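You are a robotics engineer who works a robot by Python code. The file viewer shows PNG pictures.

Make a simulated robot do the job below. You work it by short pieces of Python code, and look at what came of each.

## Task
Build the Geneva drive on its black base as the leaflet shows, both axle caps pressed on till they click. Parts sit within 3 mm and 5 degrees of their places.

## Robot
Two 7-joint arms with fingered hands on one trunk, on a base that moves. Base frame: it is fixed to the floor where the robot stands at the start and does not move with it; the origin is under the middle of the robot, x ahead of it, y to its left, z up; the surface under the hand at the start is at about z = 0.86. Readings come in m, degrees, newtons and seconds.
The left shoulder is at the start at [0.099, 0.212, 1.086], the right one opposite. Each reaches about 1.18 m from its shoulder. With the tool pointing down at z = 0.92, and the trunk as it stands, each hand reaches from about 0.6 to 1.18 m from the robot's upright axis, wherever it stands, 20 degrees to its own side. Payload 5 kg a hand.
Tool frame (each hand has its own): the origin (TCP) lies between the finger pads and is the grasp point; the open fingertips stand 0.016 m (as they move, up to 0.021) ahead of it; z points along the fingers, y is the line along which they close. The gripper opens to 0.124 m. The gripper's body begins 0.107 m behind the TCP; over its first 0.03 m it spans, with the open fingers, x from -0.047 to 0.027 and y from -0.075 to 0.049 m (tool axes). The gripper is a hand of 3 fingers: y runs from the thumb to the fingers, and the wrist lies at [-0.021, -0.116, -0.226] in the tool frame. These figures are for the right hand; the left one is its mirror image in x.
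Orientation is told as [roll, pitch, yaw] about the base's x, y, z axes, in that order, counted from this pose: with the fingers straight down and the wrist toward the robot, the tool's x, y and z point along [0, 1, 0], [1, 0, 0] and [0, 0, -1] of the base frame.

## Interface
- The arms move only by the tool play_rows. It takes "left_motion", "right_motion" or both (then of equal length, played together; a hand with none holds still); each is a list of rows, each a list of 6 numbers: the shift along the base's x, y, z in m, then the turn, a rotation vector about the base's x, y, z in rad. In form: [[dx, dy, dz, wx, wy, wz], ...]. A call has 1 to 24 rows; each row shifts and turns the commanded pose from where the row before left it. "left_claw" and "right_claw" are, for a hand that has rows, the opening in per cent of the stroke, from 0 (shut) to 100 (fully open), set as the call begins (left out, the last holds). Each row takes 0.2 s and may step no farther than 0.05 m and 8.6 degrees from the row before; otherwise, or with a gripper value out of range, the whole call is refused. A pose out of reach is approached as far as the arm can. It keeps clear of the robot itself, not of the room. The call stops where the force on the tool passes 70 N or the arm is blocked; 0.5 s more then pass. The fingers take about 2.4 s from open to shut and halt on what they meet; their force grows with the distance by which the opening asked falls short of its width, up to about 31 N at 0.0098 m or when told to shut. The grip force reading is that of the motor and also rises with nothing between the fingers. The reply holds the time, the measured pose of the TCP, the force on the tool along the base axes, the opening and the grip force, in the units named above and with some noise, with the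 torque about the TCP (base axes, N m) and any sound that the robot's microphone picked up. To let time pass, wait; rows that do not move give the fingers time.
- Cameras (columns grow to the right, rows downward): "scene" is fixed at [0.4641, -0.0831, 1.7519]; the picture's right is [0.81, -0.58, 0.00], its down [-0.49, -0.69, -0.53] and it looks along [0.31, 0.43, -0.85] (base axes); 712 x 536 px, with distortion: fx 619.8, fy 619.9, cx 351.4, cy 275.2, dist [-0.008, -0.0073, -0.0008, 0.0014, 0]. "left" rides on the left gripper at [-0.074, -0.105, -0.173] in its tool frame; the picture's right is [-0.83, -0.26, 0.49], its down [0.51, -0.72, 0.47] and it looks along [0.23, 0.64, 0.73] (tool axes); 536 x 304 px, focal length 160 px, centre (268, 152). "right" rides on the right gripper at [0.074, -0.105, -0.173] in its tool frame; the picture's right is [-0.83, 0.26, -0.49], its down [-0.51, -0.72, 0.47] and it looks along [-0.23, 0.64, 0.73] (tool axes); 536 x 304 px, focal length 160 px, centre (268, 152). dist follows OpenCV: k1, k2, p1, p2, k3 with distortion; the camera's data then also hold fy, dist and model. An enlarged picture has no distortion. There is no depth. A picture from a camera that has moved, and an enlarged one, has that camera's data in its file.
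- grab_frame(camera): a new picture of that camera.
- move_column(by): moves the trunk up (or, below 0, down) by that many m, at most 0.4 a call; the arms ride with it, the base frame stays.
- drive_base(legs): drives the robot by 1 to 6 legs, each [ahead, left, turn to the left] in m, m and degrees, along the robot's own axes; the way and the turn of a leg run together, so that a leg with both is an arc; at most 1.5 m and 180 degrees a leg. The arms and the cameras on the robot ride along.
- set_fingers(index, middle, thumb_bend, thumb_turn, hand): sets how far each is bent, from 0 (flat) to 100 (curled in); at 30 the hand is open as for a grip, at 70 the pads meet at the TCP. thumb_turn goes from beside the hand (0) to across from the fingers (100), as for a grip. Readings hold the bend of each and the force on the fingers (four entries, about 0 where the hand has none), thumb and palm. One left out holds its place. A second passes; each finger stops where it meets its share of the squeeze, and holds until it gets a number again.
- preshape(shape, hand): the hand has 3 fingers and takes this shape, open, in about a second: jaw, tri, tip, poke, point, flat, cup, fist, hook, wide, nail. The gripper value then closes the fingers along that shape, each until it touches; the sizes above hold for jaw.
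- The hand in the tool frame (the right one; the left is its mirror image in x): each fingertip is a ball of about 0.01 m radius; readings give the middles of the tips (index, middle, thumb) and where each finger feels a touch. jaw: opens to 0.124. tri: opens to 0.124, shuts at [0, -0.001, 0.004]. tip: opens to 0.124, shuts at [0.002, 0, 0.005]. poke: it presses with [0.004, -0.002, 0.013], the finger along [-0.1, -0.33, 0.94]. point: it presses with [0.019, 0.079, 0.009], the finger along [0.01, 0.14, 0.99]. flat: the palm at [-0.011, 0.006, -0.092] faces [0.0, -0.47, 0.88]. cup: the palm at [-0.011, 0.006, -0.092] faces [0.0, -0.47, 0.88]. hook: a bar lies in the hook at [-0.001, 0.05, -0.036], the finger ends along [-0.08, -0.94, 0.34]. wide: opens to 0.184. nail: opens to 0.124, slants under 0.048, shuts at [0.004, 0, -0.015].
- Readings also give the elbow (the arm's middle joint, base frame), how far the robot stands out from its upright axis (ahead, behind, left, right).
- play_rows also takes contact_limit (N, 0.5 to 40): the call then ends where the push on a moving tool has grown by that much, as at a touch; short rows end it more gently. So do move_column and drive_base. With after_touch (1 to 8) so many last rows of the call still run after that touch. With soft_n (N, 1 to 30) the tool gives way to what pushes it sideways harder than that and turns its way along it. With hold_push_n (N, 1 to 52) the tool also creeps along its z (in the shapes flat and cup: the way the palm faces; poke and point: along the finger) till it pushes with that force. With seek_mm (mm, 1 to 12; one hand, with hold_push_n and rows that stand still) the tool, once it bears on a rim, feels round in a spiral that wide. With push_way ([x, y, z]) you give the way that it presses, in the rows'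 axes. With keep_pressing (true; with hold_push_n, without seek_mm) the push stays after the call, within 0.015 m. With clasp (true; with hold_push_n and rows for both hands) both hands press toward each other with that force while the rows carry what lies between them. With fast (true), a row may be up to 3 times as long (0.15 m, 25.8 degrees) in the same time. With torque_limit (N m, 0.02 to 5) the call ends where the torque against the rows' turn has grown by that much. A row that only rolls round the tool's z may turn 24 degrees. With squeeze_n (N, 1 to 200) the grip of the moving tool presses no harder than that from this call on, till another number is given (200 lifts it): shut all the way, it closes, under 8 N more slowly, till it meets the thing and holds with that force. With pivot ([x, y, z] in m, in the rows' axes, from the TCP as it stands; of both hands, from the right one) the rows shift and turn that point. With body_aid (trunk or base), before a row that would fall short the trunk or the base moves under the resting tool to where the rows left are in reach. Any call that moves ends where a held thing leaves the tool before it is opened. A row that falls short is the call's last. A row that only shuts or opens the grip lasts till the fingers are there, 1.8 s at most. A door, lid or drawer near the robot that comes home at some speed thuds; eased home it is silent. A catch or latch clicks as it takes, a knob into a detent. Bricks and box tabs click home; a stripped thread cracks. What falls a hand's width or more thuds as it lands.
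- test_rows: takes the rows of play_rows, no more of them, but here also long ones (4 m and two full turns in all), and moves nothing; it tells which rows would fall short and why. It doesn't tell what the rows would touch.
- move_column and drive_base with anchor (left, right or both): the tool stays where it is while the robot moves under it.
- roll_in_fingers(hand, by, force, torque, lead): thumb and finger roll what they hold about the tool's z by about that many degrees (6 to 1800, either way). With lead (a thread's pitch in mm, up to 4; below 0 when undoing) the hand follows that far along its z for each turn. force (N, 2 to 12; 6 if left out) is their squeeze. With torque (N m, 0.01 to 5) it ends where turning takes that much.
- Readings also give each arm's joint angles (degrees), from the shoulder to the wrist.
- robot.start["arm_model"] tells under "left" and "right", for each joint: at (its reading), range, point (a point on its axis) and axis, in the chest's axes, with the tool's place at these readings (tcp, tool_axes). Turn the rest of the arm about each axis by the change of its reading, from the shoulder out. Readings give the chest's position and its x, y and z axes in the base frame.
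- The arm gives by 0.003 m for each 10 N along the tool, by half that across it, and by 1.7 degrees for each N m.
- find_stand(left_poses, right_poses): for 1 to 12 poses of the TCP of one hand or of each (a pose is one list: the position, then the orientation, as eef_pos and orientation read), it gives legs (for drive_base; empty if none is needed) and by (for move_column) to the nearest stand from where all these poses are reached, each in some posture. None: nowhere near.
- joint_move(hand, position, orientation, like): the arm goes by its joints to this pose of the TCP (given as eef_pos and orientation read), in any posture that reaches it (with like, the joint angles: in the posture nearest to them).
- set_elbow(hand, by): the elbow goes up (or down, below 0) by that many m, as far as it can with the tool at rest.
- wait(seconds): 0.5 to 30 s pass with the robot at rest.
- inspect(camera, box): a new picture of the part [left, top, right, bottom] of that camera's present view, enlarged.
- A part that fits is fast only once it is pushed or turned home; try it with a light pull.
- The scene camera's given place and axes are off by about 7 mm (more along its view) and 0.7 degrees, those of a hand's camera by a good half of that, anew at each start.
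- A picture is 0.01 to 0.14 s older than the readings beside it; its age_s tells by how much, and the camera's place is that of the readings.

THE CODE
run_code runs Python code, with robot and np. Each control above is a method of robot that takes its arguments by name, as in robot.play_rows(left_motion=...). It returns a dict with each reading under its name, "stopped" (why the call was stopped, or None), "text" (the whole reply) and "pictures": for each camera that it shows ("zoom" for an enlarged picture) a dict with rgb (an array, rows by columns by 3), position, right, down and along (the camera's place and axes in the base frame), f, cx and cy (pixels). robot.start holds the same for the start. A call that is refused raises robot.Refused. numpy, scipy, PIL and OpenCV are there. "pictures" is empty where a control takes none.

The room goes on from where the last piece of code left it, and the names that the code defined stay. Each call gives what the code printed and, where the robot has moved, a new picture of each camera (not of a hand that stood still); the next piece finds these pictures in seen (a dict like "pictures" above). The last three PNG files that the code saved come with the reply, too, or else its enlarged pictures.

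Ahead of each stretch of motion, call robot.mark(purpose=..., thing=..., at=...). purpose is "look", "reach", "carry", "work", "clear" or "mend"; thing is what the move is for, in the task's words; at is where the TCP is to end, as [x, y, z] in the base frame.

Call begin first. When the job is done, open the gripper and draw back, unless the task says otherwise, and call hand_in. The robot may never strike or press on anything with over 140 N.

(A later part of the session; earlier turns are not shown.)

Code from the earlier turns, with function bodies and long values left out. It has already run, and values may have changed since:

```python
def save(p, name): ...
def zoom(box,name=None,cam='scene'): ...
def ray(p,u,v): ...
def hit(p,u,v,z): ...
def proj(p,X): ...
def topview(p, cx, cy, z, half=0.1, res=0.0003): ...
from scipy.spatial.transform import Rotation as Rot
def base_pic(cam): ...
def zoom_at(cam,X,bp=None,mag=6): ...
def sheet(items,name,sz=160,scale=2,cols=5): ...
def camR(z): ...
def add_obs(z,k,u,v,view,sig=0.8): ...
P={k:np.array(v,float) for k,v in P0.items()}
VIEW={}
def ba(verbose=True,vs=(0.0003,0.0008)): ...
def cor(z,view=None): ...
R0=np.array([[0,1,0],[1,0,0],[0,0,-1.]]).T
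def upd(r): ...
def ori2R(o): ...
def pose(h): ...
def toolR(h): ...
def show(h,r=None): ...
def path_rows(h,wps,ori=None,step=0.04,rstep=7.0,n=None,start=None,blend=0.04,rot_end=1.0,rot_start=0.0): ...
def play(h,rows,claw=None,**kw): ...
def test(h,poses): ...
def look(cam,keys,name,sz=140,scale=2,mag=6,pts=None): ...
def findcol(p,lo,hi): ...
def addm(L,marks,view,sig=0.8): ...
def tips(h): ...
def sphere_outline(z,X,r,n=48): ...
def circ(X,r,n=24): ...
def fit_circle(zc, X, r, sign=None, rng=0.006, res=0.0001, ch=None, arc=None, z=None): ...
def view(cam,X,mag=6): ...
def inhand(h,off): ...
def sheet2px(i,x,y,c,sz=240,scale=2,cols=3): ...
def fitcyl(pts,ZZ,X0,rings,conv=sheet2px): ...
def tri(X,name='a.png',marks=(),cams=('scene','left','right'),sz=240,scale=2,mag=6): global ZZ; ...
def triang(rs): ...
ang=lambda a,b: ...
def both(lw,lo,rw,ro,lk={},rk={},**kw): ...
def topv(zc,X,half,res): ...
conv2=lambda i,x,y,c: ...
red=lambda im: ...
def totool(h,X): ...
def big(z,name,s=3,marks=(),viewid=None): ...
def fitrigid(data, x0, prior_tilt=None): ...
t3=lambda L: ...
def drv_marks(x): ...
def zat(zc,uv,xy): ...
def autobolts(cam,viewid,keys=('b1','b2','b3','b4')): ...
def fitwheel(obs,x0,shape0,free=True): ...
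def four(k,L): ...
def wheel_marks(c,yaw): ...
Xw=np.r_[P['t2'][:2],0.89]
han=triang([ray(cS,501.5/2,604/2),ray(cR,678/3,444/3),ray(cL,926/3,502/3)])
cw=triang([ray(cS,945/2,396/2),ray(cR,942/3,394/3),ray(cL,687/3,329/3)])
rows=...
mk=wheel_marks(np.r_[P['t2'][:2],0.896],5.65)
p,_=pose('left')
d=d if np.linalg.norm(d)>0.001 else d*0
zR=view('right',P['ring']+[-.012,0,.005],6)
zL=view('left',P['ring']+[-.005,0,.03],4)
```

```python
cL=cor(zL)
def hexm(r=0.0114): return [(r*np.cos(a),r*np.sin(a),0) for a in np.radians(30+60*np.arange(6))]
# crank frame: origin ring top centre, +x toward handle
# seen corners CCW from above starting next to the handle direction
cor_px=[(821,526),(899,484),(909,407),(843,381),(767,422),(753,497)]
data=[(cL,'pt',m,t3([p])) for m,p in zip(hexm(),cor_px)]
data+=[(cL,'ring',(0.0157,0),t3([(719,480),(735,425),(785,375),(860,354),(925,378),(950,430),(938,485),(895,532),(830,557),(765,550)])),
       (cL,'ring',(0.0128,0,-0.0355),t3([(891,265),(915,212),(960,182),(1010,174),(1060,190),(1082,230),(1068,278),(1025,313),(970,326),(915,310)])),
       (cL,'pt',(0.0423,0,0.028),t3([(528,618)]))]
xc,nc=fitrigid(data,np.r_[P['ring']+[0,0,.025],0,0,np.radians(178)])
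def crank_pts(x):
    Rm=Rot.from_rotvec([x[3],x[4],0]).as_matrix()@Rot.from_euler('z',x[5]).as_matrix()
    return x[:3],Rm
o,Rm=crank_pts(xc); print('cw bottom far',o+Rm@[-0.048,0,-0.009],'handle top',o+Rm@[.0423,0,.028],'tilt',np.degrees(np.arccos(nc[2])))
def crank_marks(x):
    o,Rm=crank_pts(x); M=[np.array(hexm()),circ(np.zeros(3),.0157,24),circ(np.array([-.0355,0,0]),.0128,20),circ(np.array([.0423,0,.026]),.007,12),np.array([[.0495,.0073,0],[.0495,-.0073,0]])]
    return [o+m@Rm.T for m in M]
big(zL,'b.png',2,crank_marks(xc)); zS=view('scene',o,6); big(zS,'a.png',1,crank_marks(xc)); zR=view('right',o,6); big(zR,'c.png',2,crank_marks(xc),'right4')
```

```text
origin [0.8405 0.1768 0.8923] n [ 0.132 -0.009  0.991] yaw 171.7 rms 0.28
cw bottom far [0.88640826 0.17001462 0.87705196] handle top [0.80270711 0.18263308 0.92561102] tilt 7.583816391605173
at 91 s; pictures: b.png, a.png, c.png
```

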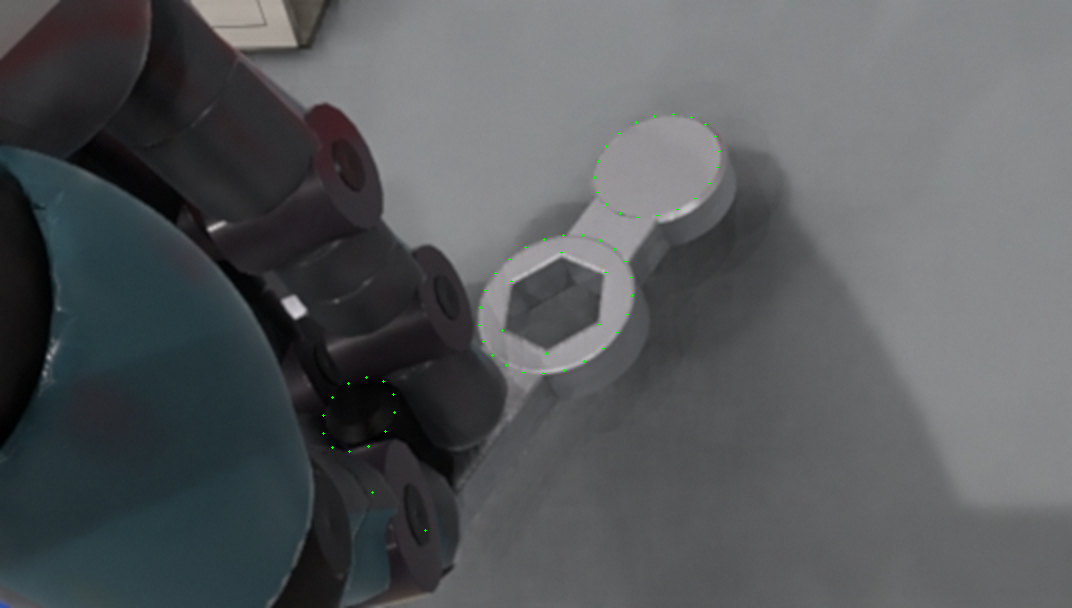

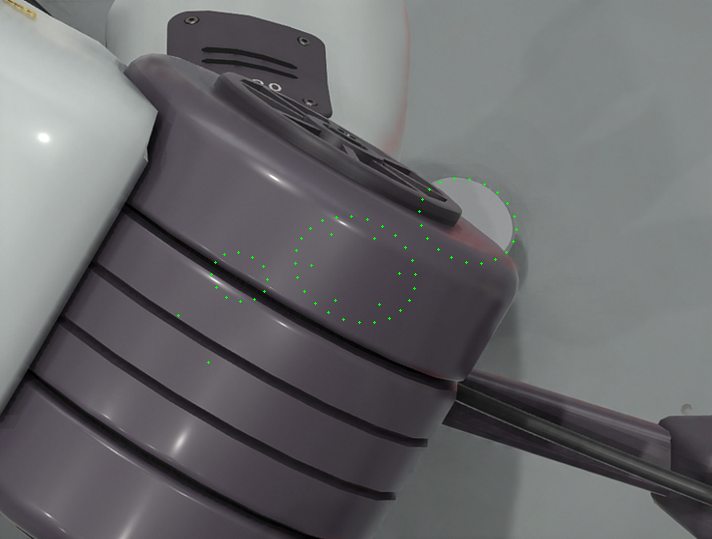

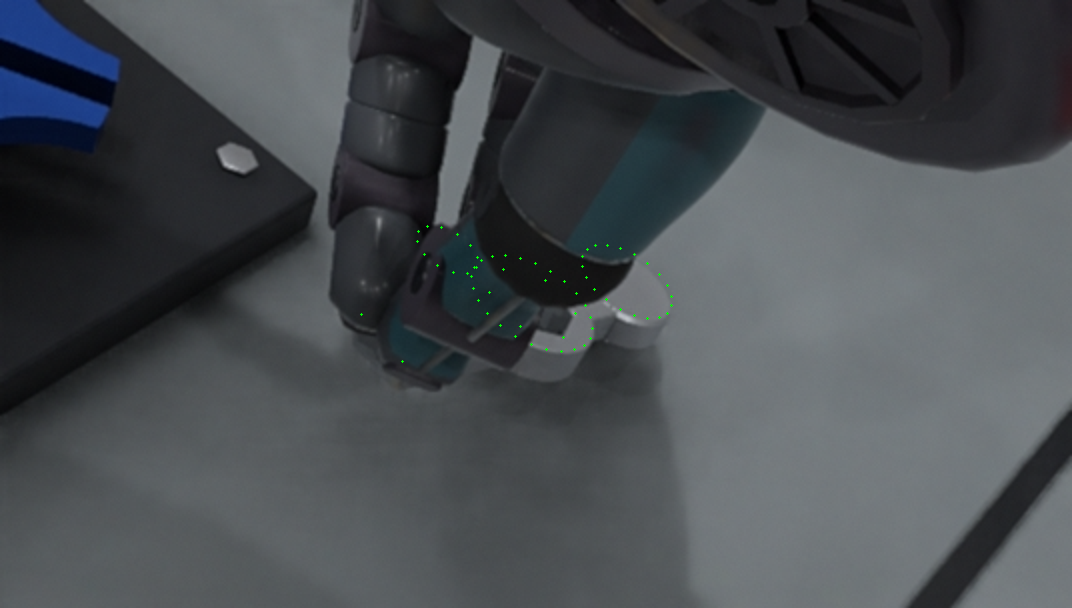

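```python
def grasp_of(x,h='left'):
    o,Rm=crank_pts(x); p,_=pose(h); Rt=toolR(h); return Rt.T@(o-p), Rt.T@Rm
def hand_for(G,o,yaw):
    Rm=Rot.from_euler('z',yaw,degrees=True).as_matrix(); Rt=Rm@G[1].T
    return np.array(o)-Rt@G[0], Rot.from_matrix(Rt@R0.T).as_euler('xyz',degrees=True)
G=grasp_of(xc); G0=G
pt,ot=hand_for(G,np.r_[P['t1'][:2],0.949],94.7); print(pt,ot)
pm,om=hand_for(G,[0.825,0.19,0.965],160); print(pm,om)
rows=path_rows('left',[pm],om,step=0.02,rstep=4)
play('left',rows); show('left')
def refit_crank_view(mag=4):
    p,_=pose('left'); Rt=toolR('left'); o=p+Rt@G[0]; Rm=Rt@G[1]
    n=Rm[:,2]; rv=np.cross([0,0,1],n); rv=rv/np.linalg.norm(rv)*np.arccos(n[2]); Rz=Rot.from_rotvec(rv).as_matrix().T@Rm
    x=np.r_[o,rv[:2],np.arctan2(Rz[1,0],Rz[0,0])]
    return x,view('left',o,mag)
xp,zL=refit_crank_view(); big(zL,'b.png',3,crank_marks(xp))
```

```text
[0.73284019 0.44538374 0.96878791] [ -5.76518414  -4.69153157 -28.97525297]
[0.77996456 0.20045312 0.98478791] [-5.76518414 -4.69153157 36.32474703]
t 92.5 stop: None | pos [0.779, 0.1989, 0.9818] ori [-5.7, -4.4, 36.6] F [0.6, 0.4, -1.1] T [0.01, 0.0, 0.03] w 0.0003 gf 18.0
   tips [[-0.0126, 0.0071, 0.0044], [0.013, 0.0029, 0.0028], [0.0017, -0.0054, 0.0025]] ff [15.7, 14.3, 0.0, 0.0, 12.0, 0.1] q [-23.3, 134.7, 66.0, 114.1, 66.9, -84.5, 106.8]
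   > left_touch: [[-0.0087, 0.0099, -0.0011], [0.0064, 0.0077, 0.0002], [0.001, 0.0017, 0.0033]]
   > left joints allow a turn about the tool's z of: [210.0, -60.0]
at 93 s; pictures: scene, left, b.png
```

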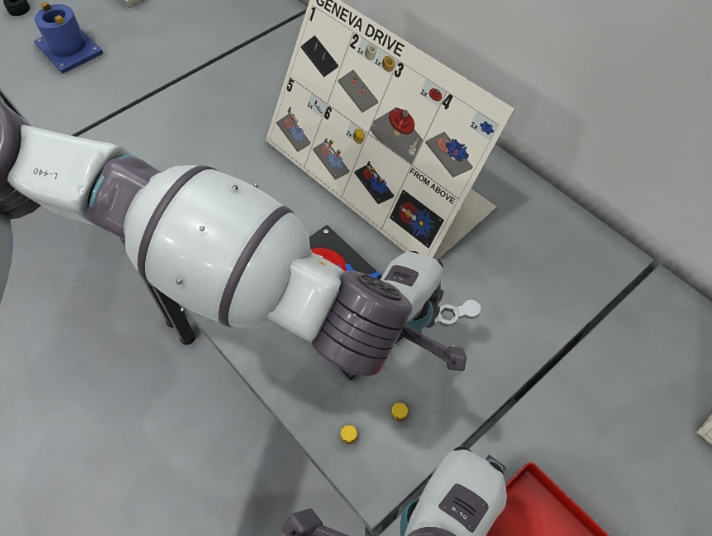

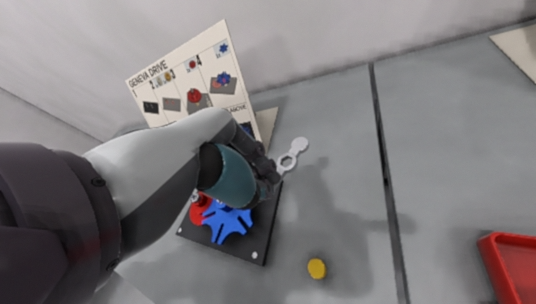

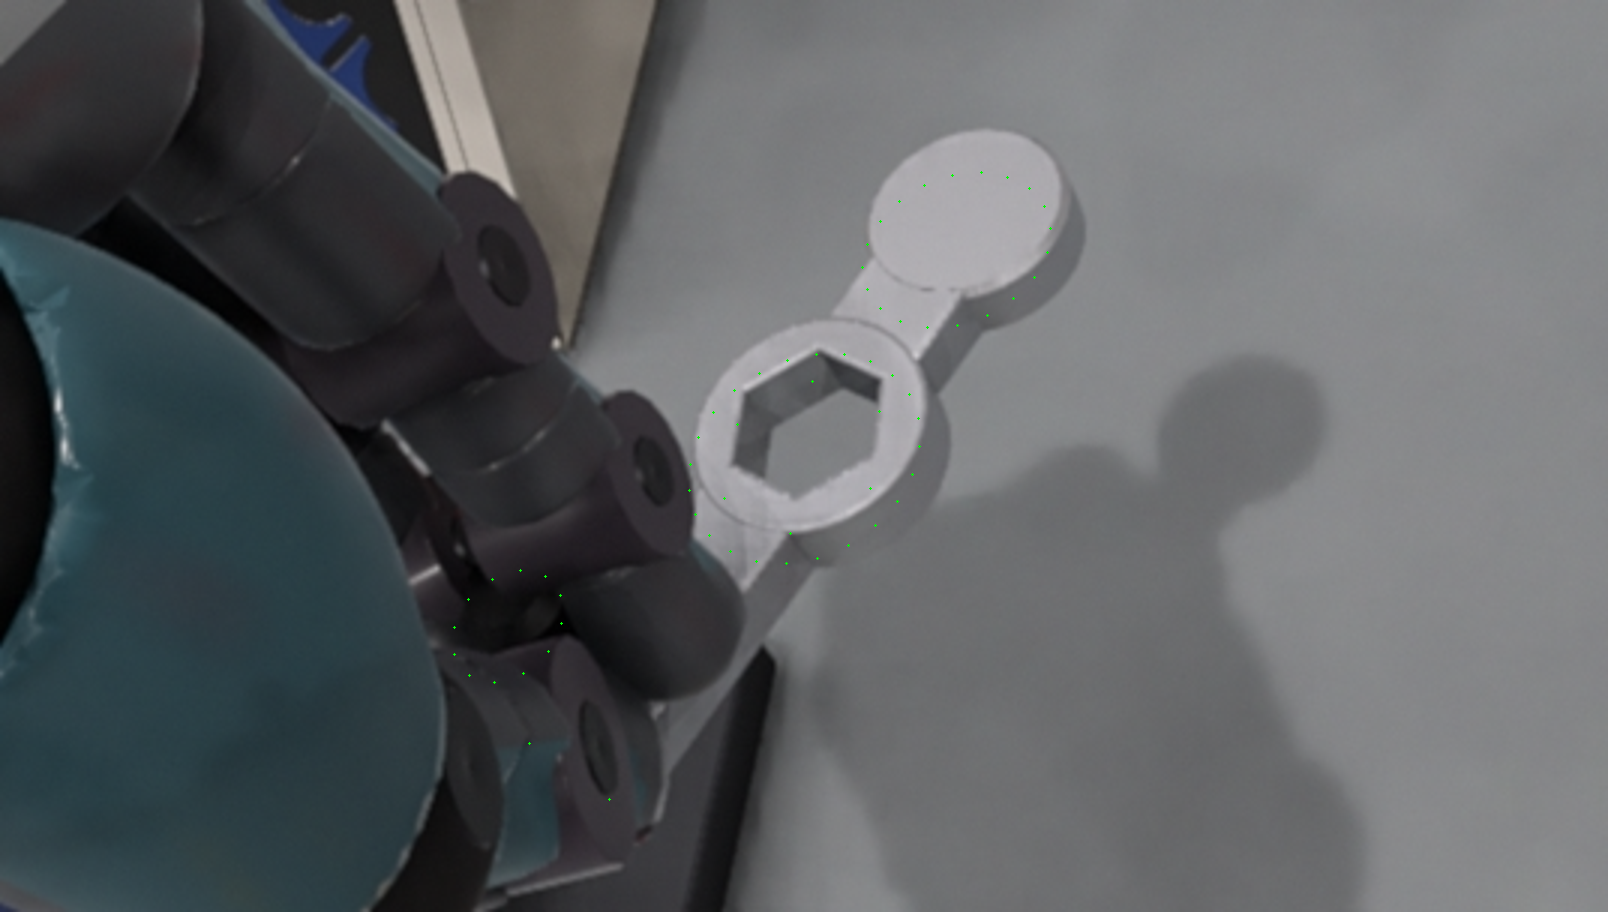

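```python
cL=cor(zL)
cor_px=[(795,500),(875,458),(885,378),(821,347),(741,390),(729,468)]
data=[(cL,'pt',m,t3([p])) for m,p in zip(hexm(),cor_px)]
data+=[(cL,'ring',(0.0157,0),t3([(696,455),(710,395),(760,342),(835,319),(900,342),(926,395),(915,452),(870,503),(805,530),(740,521)])),
       (cL,'ring',(0.0128,0,-0.0355),t3([(869,225),(890,172),(935,138),(990,129),(1040,146),(1065,187),(1052,238),(1008,277),(950,291),(895,274)]))]
zS=view('scene',xp[:3]+[.015,0,0],6); big(zS,'a.png',2)
xc,nc=fitrigid(data,xp); print(crank_pts(xc)[0]+crank_pts(xc)[1]@[.0423,0,.015],pose('left')[0])
big(zS,'a.png',2,crank_marks(xc))
```

```text
origin [0.8261 0.1867 0.9667] n [-0.043  0.01   0.999] yaw 158.6 rms 0.26
[0.78612554 0.20226676 0.97979371] [0.779  0.1989 0.9818]
at 93 s; pictures: a.png
```

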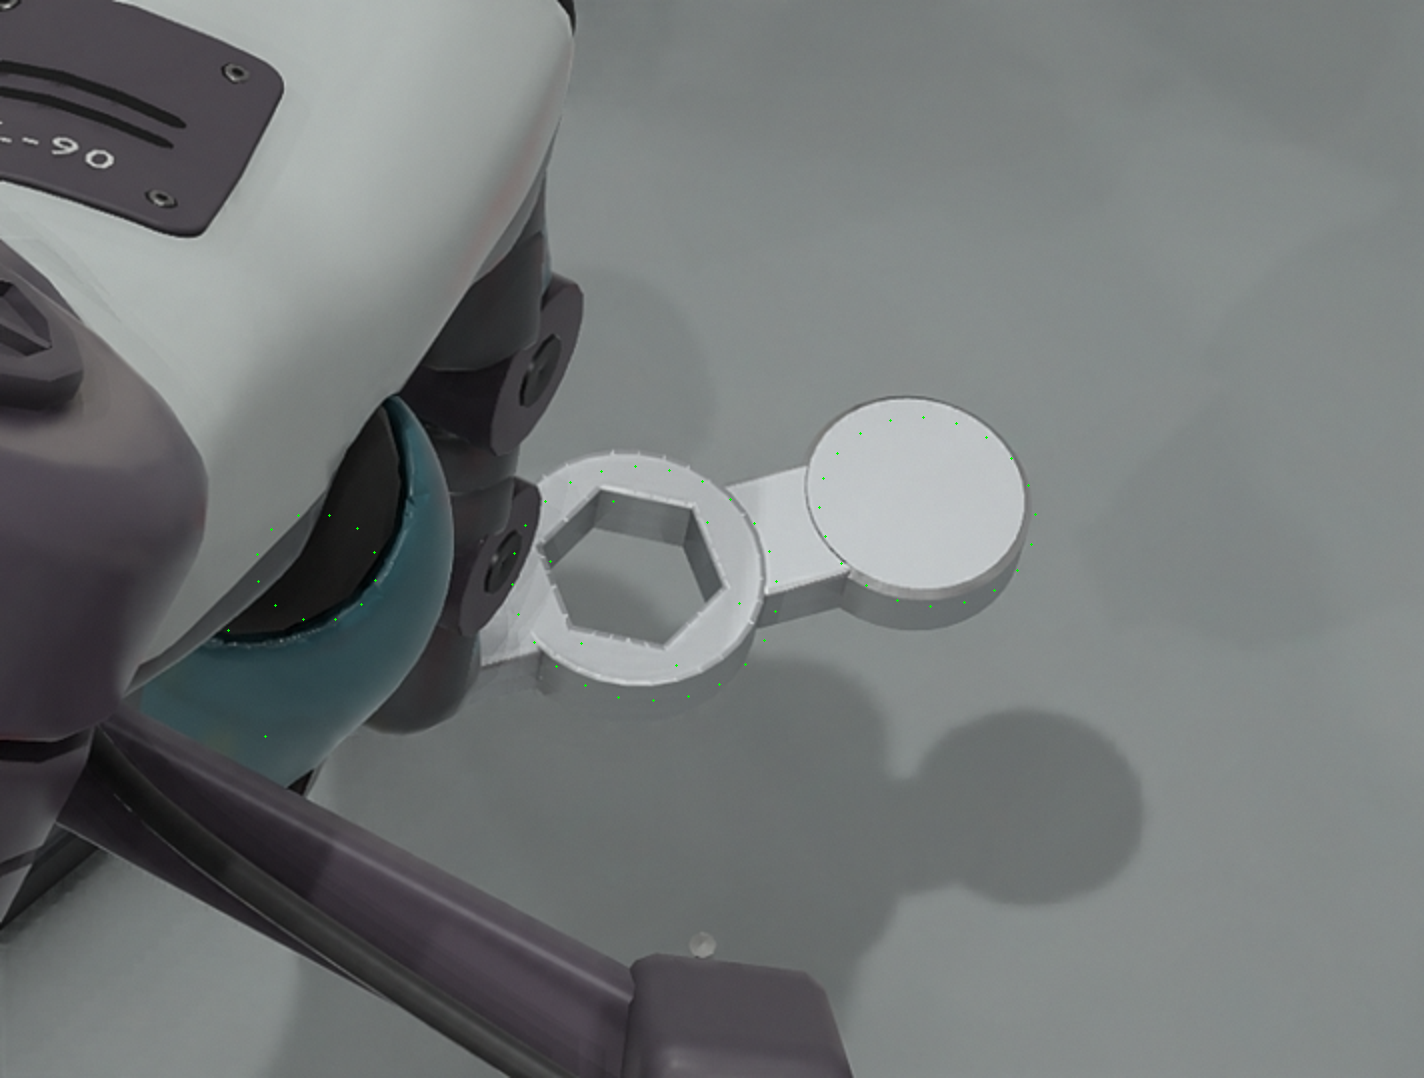

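```python
t2=lambda L:[((a+.5)/2,(b+.5)/2) for a,b in L]
cS=cor(zS)
d2=data+[(cS,'pt',m,t2([p])) for m,p in zip(hexm(),[(568,630),(664,649),(728,587),(696,504),(601,486),(540,546)])]+[(cS,'pt',(-.0355,0,0),t2([(916,494)]))]
xc,nc=fitrigid(d2,xc); G=grasp_of(xc)
pt,ot=hand_for(G,np.r_[P['t1'][:2],0.950],94.7); print(pt,ot)
p,_=pose('left')
rows=path_rows('left',[[p[0]-0.012,p[1]+0.06,0.995],[pt[0],pt[1],0.995],pt],ot,step=0.025,rstep=5.5,blend=0.04,rot_end=0.8)
print(len(rows),robot.test_rows(left_motion=rows.tolist())['text'])
play('left',rows.tolist()+[[0]*6],squeeze_n=11); show('left')
xp,zL=refit_crank_view(5); big(zL,'b.png',3,crank_marks(xp)+[P['t1']])
zS=view('scene',xp[:3]-[0,0,.015],6); big(zS,'a.png',2,crank_marks(xp)+[P['t1'],P['t2']])
zR=view('right',xp[:3]-[0,0,.015],6); big(zR,'c.png',3,crank_marks(xp)+[P['t1'],P['t2']],'right4')
```

```text
origin [0.8303 0.1913 0.959 ] n [-0.108 -0.006  0.994] yaw 157.4 rms 0.62
[0.72683828 0.44681246 0.97819897] [ -2.30154934   0.79251317 -26.23712639]
17 every row is in reach
left fingertips at the last pose, as now bent (base frame): [[0.728, 0.433, 0.976], [0.736, 0.458, 0.977], [0.723, 0.451, 0.979]]
t 96.5 stop: None | pos [0.728, 0.4478, 0.9811] ori [-2.7, 0.5, -26.5] F [1.1, -0.1, 0.2] T [0.05, 0.03, -0.02] w 0.0003 gf 10.6
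   tips [[-0.0124, 0.0028, 0.0049], [0.0114, 0.0024, 0.0037], [0.0002, -0.0035, 0.0021]] ff [13.5, 11.8, 0.0, 0.0, 8.1, 0.0] q [-21.1, 103.0, 66.7, 101.7, 102.9, -60.6, -2.7]
   > left_touch: [[-0.0082, 0.0081, -0.0025], [0.0053, 0.0103, -0.0014], [-0.0009, 0.0018, 0.0029]]
   > left joints allow a turn about the tool's z of: [160.0, -180.0]
at 97 s; pictures: scene, left, b.png, a.png, c.png
```

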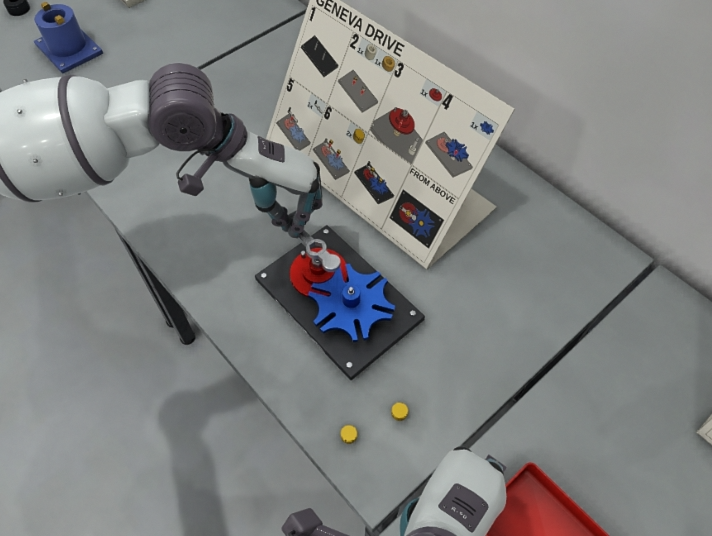

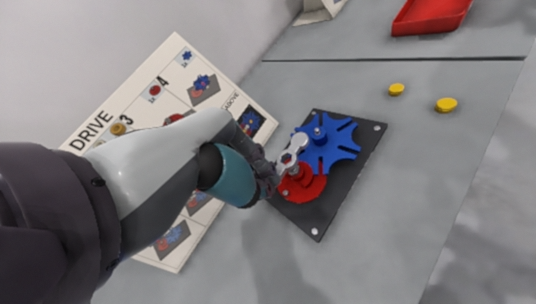

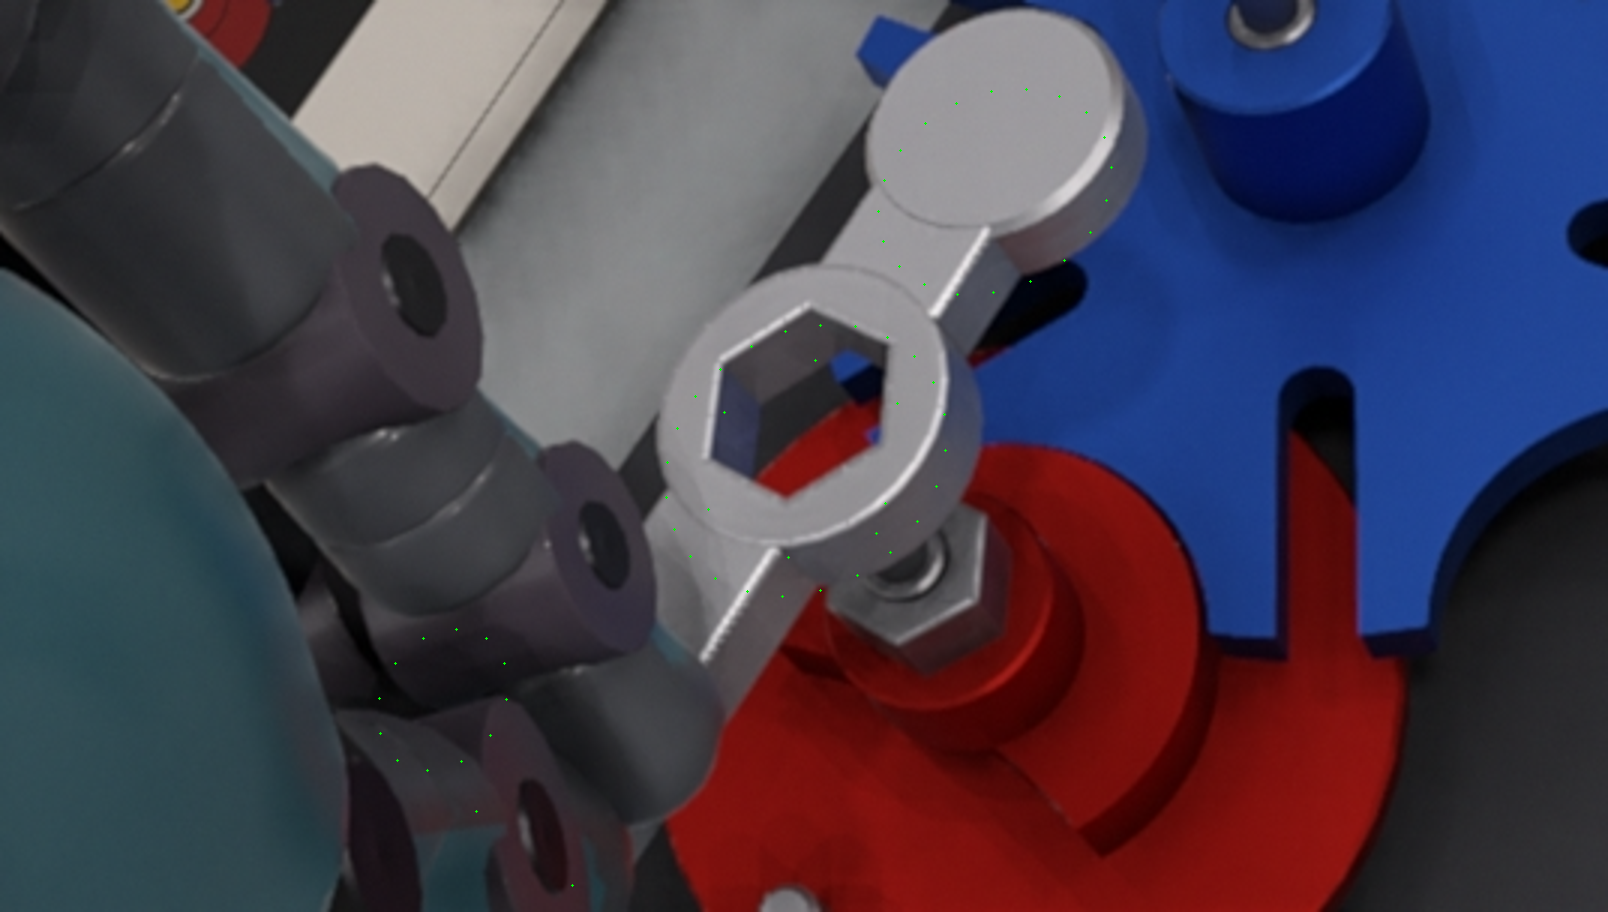

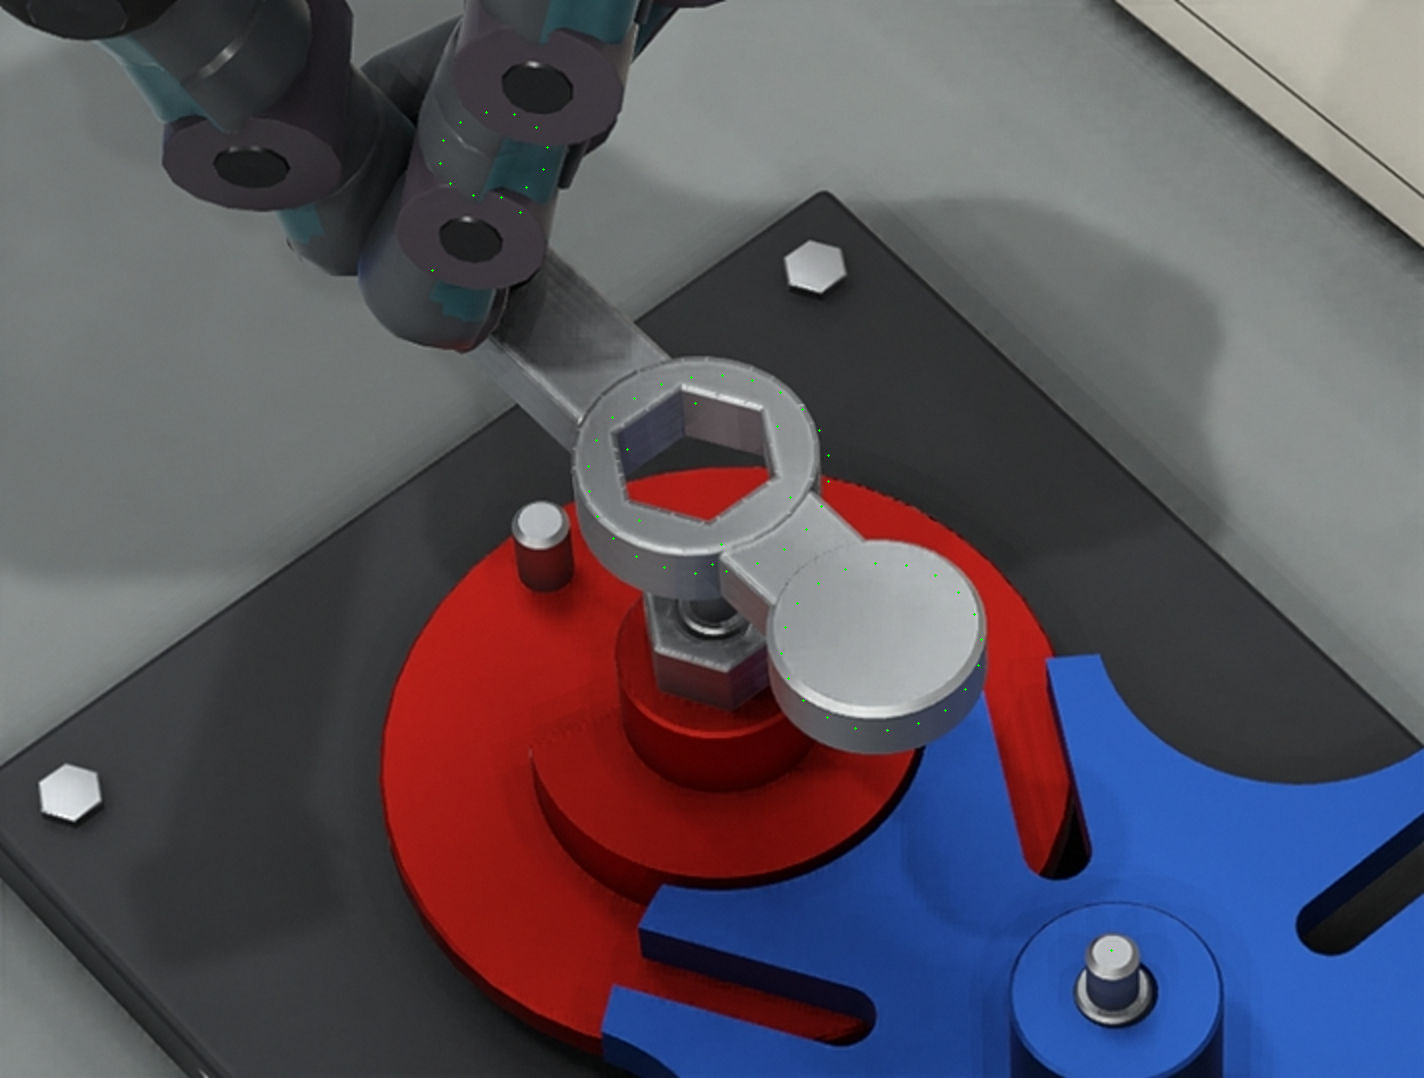

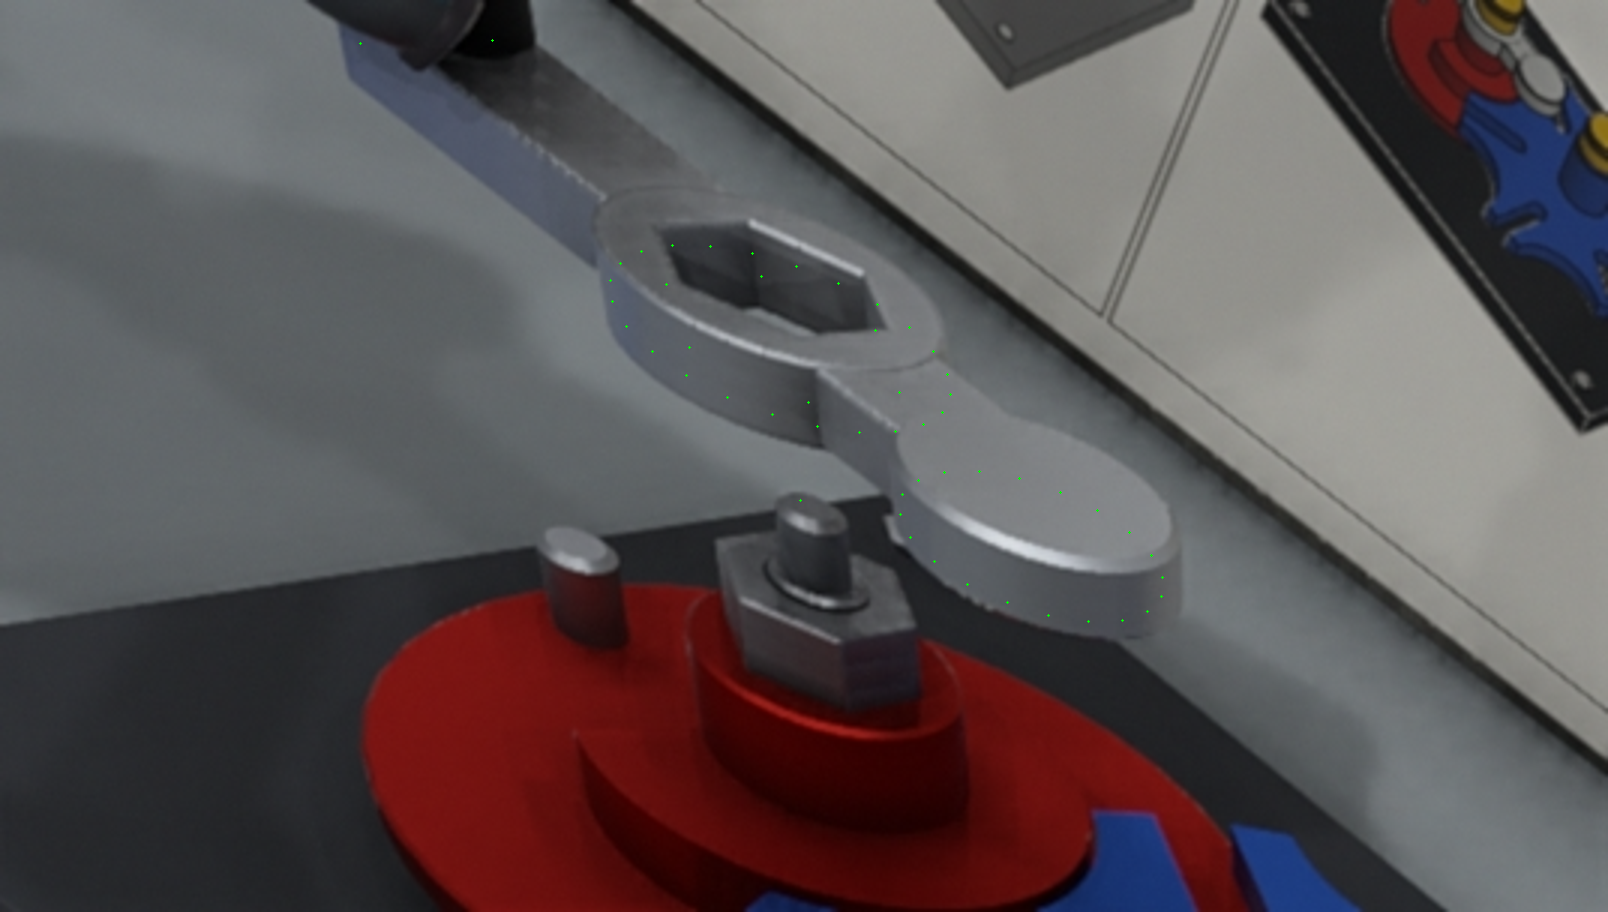

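```python
autobolts('right','right5'); autobolts('left','left5')
add_obs(zR,'t1',811/3,509/3,'right5',0.8)
ba(False,vs=(0.0008,0.001)); print({k:(v[:3]*1000).round(1) for k,v in VIEW.items() if k[-1]=='5'},P['t1'],P['t2'])
cS,cL,cR=cor(zS),cor(zL,'left5'),cor(zR,'right5')
def cdata(c,t,L,cwp): return [(c,'pt',m,t([p])) for m,p in zip(hexm(),L) if p]+([(c,'pt',(-.0355,0,0),t([cwp]))] if cwp else [])
dS=cdata(cS,t2,[(611,433),(625,504),(708,525),(780,476),(764,404),(681,385)],(877,624))
dL=cdata(cL,t3,[(785,500),(881,440),(893,342),(811,302),(720,357),(706,459)],(992,119))
dR=cdata(cR,t3,[(652,227),(678,281),None,(889,331),(863,270),(749,220)],(1037,487))
xc,nc=fitrigid(dS+dL+dR,xp); fitrigid(dS+dR,xp); fitrigid(dL+dR,xp)
hm=hexm(0.0103); pinm=(0.0404,0,-0.0245)
dd=[(cS,'pt',hm[1],t2([(655,648)])),(cS,'pt',hm[2],t2([(727,672)])),(cS,'pt',pinm,t2([(540,521)])),
    (cL,'pt',hm[5],t3([(828,598)])),(cL,'pt',hm[0],t3([(900,645)])),(cL,'pt',hm[1],t3([(978,602)])),(cL,'pt',hm[2],t3([(989,513)])),
    (cR,'pt',hm[0],t3([(716,540)])),(cR,'pt',hm[1],t3([(742,606)])),(cR,'pt',hm[2],t3([(843,643)])),(cR,'pt',hm[3],t3([(915,625)])),(cR,'pt',hm[4],t3([(893,569)])),(cR,'pt',pinm,t3([(577,547)]))]
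xd,nd=fitrigid(dd,np.r_[P['t1'][:2],.9235,0,0,np.radians(95)],prior_tilt=0.005)
```

```text
right [('b2', array([-0.7, -1.1]), 68), ('b3', array([-0.3, -0.9]), 62), ('b4', array([-0.3, -1.6]), 64)]
left [('b2', array([ 1.1, -0.3]), 68), ('b3', array([ 1.2, -0.1]), 63), ('b4', array([ 1.3, -0.6]), 60)]
{'left5': array([ 0.2,  0.4, -0.9]), 'right5': array([ 0.1, -0.3, -0.4])} [0.7421442  0.39977565 0.93406572] [0.75004213 0.32051103 0.93410728]
origin [0.74   0.3978 0.9636] n [0.026 0.024 0.999] yaw 95.8 rms 0.29
origin [0.7401 0.3982 0.9632] n [0.011 0.024 1.   ] yaw 96.0 rms 0.28
origin [0.74   0.3978 0.9635] n [0.04  0.03  0.999] yaw 95.5 rms 0.28
origin [0.7416 0.3993 0.9245] n [-0.005  0.001  1.   ] yaw 95.0 rms 0.33
at 97 s; pictures: 455_zoom.png, 456_zoom.png, 457_zoom.png
```

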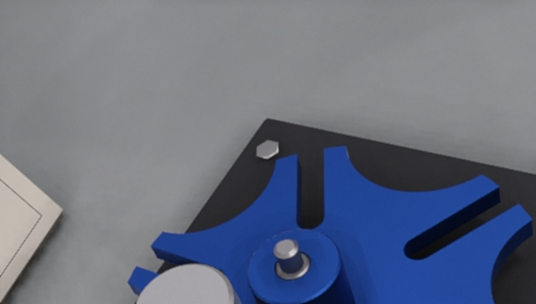

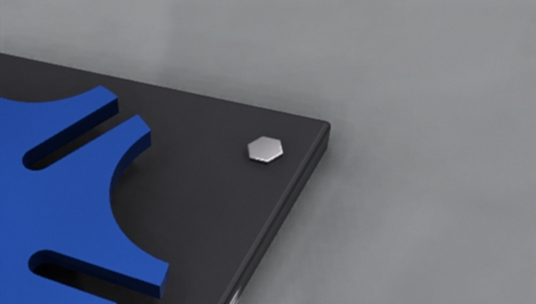

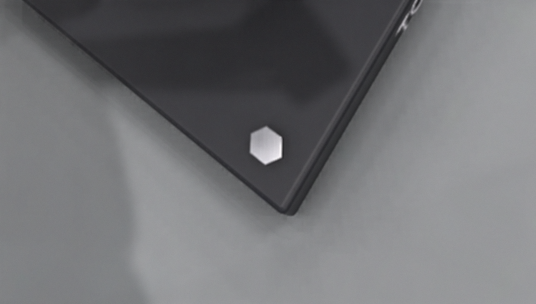

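```python
G=grasp_of(xc)
HEX=np.array([0.7418,0.3995])
pt,ot=hand_for(G,np.r_[HEX,0.9365],95.0); print(pt,ot)
p,_=pose('left')
rows=path_rows('left',[[pt[0],pt[1],pt[2]+0.012],pt],ot,step=0.008,rstep=2,blend=0.01,rot_end=0.6)
play('left',rows.tolist()+[[0]*6]); show('left')
xp,zL=refit_crank_view(5); print(xp[:3],np.degrees(xp[3:]))
xt=np.r_[HEX,xp[2],0,0,np.radians(95)]
big(zL,'b.png',3,crank_marks(xt)+[P['t1'],P['t2']],'left5')
zS=view('scene',xp[:3]-[0,0,.005],6); big(zS,'a.png',2,crank_marks(xt)+[P['t1'],P['t2']])
zR=view('right',xp[:3]-[0,0,.005],6); big(zR,'c.png',3,crank_marks(xt)+[P['t1'],P['t2']],'right5')
```

```text
[0.73007786 0.44919634 0.95489219] [ -0.80759634  -0.24870918 -27.31368089]
t 98.2 stop: None | pos [0.7292, 0.4484, 0.9553] ori [-0.6, -0.1, -27.0] F [0.1, -0.7, -0.8] T [0.04, 0.01, -0.02] w 0.0003 gf 11.1
   tips [[-0.0121, 0.0041, 0.0051], [0.0114, 0.0024, 0.0037], [0.0002, -0.0035, 0.0021]] ff [13.4, 11.8, 0.1, 0.0, 8.4, 0.0] q [-22.1, 102.3, 65.1, 103.3, 100.0, -57.4, -3.0]
   > left_touch: [[-0.0073, 0.0077, -0.0027], [0.0044, 0.0103, -0.0007], [-0.0013, 0.0023, 0.0022]]
   > left joints allow a turn about the tool's z of: [160.0, -180.0]
[0.74118223 0.39885026 0.93668128] [2.52481160e-01 3.82557438e-02 9.53143126e+01]
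at 98 s; pictures: scene, left, b.png, a.png, c.png
```

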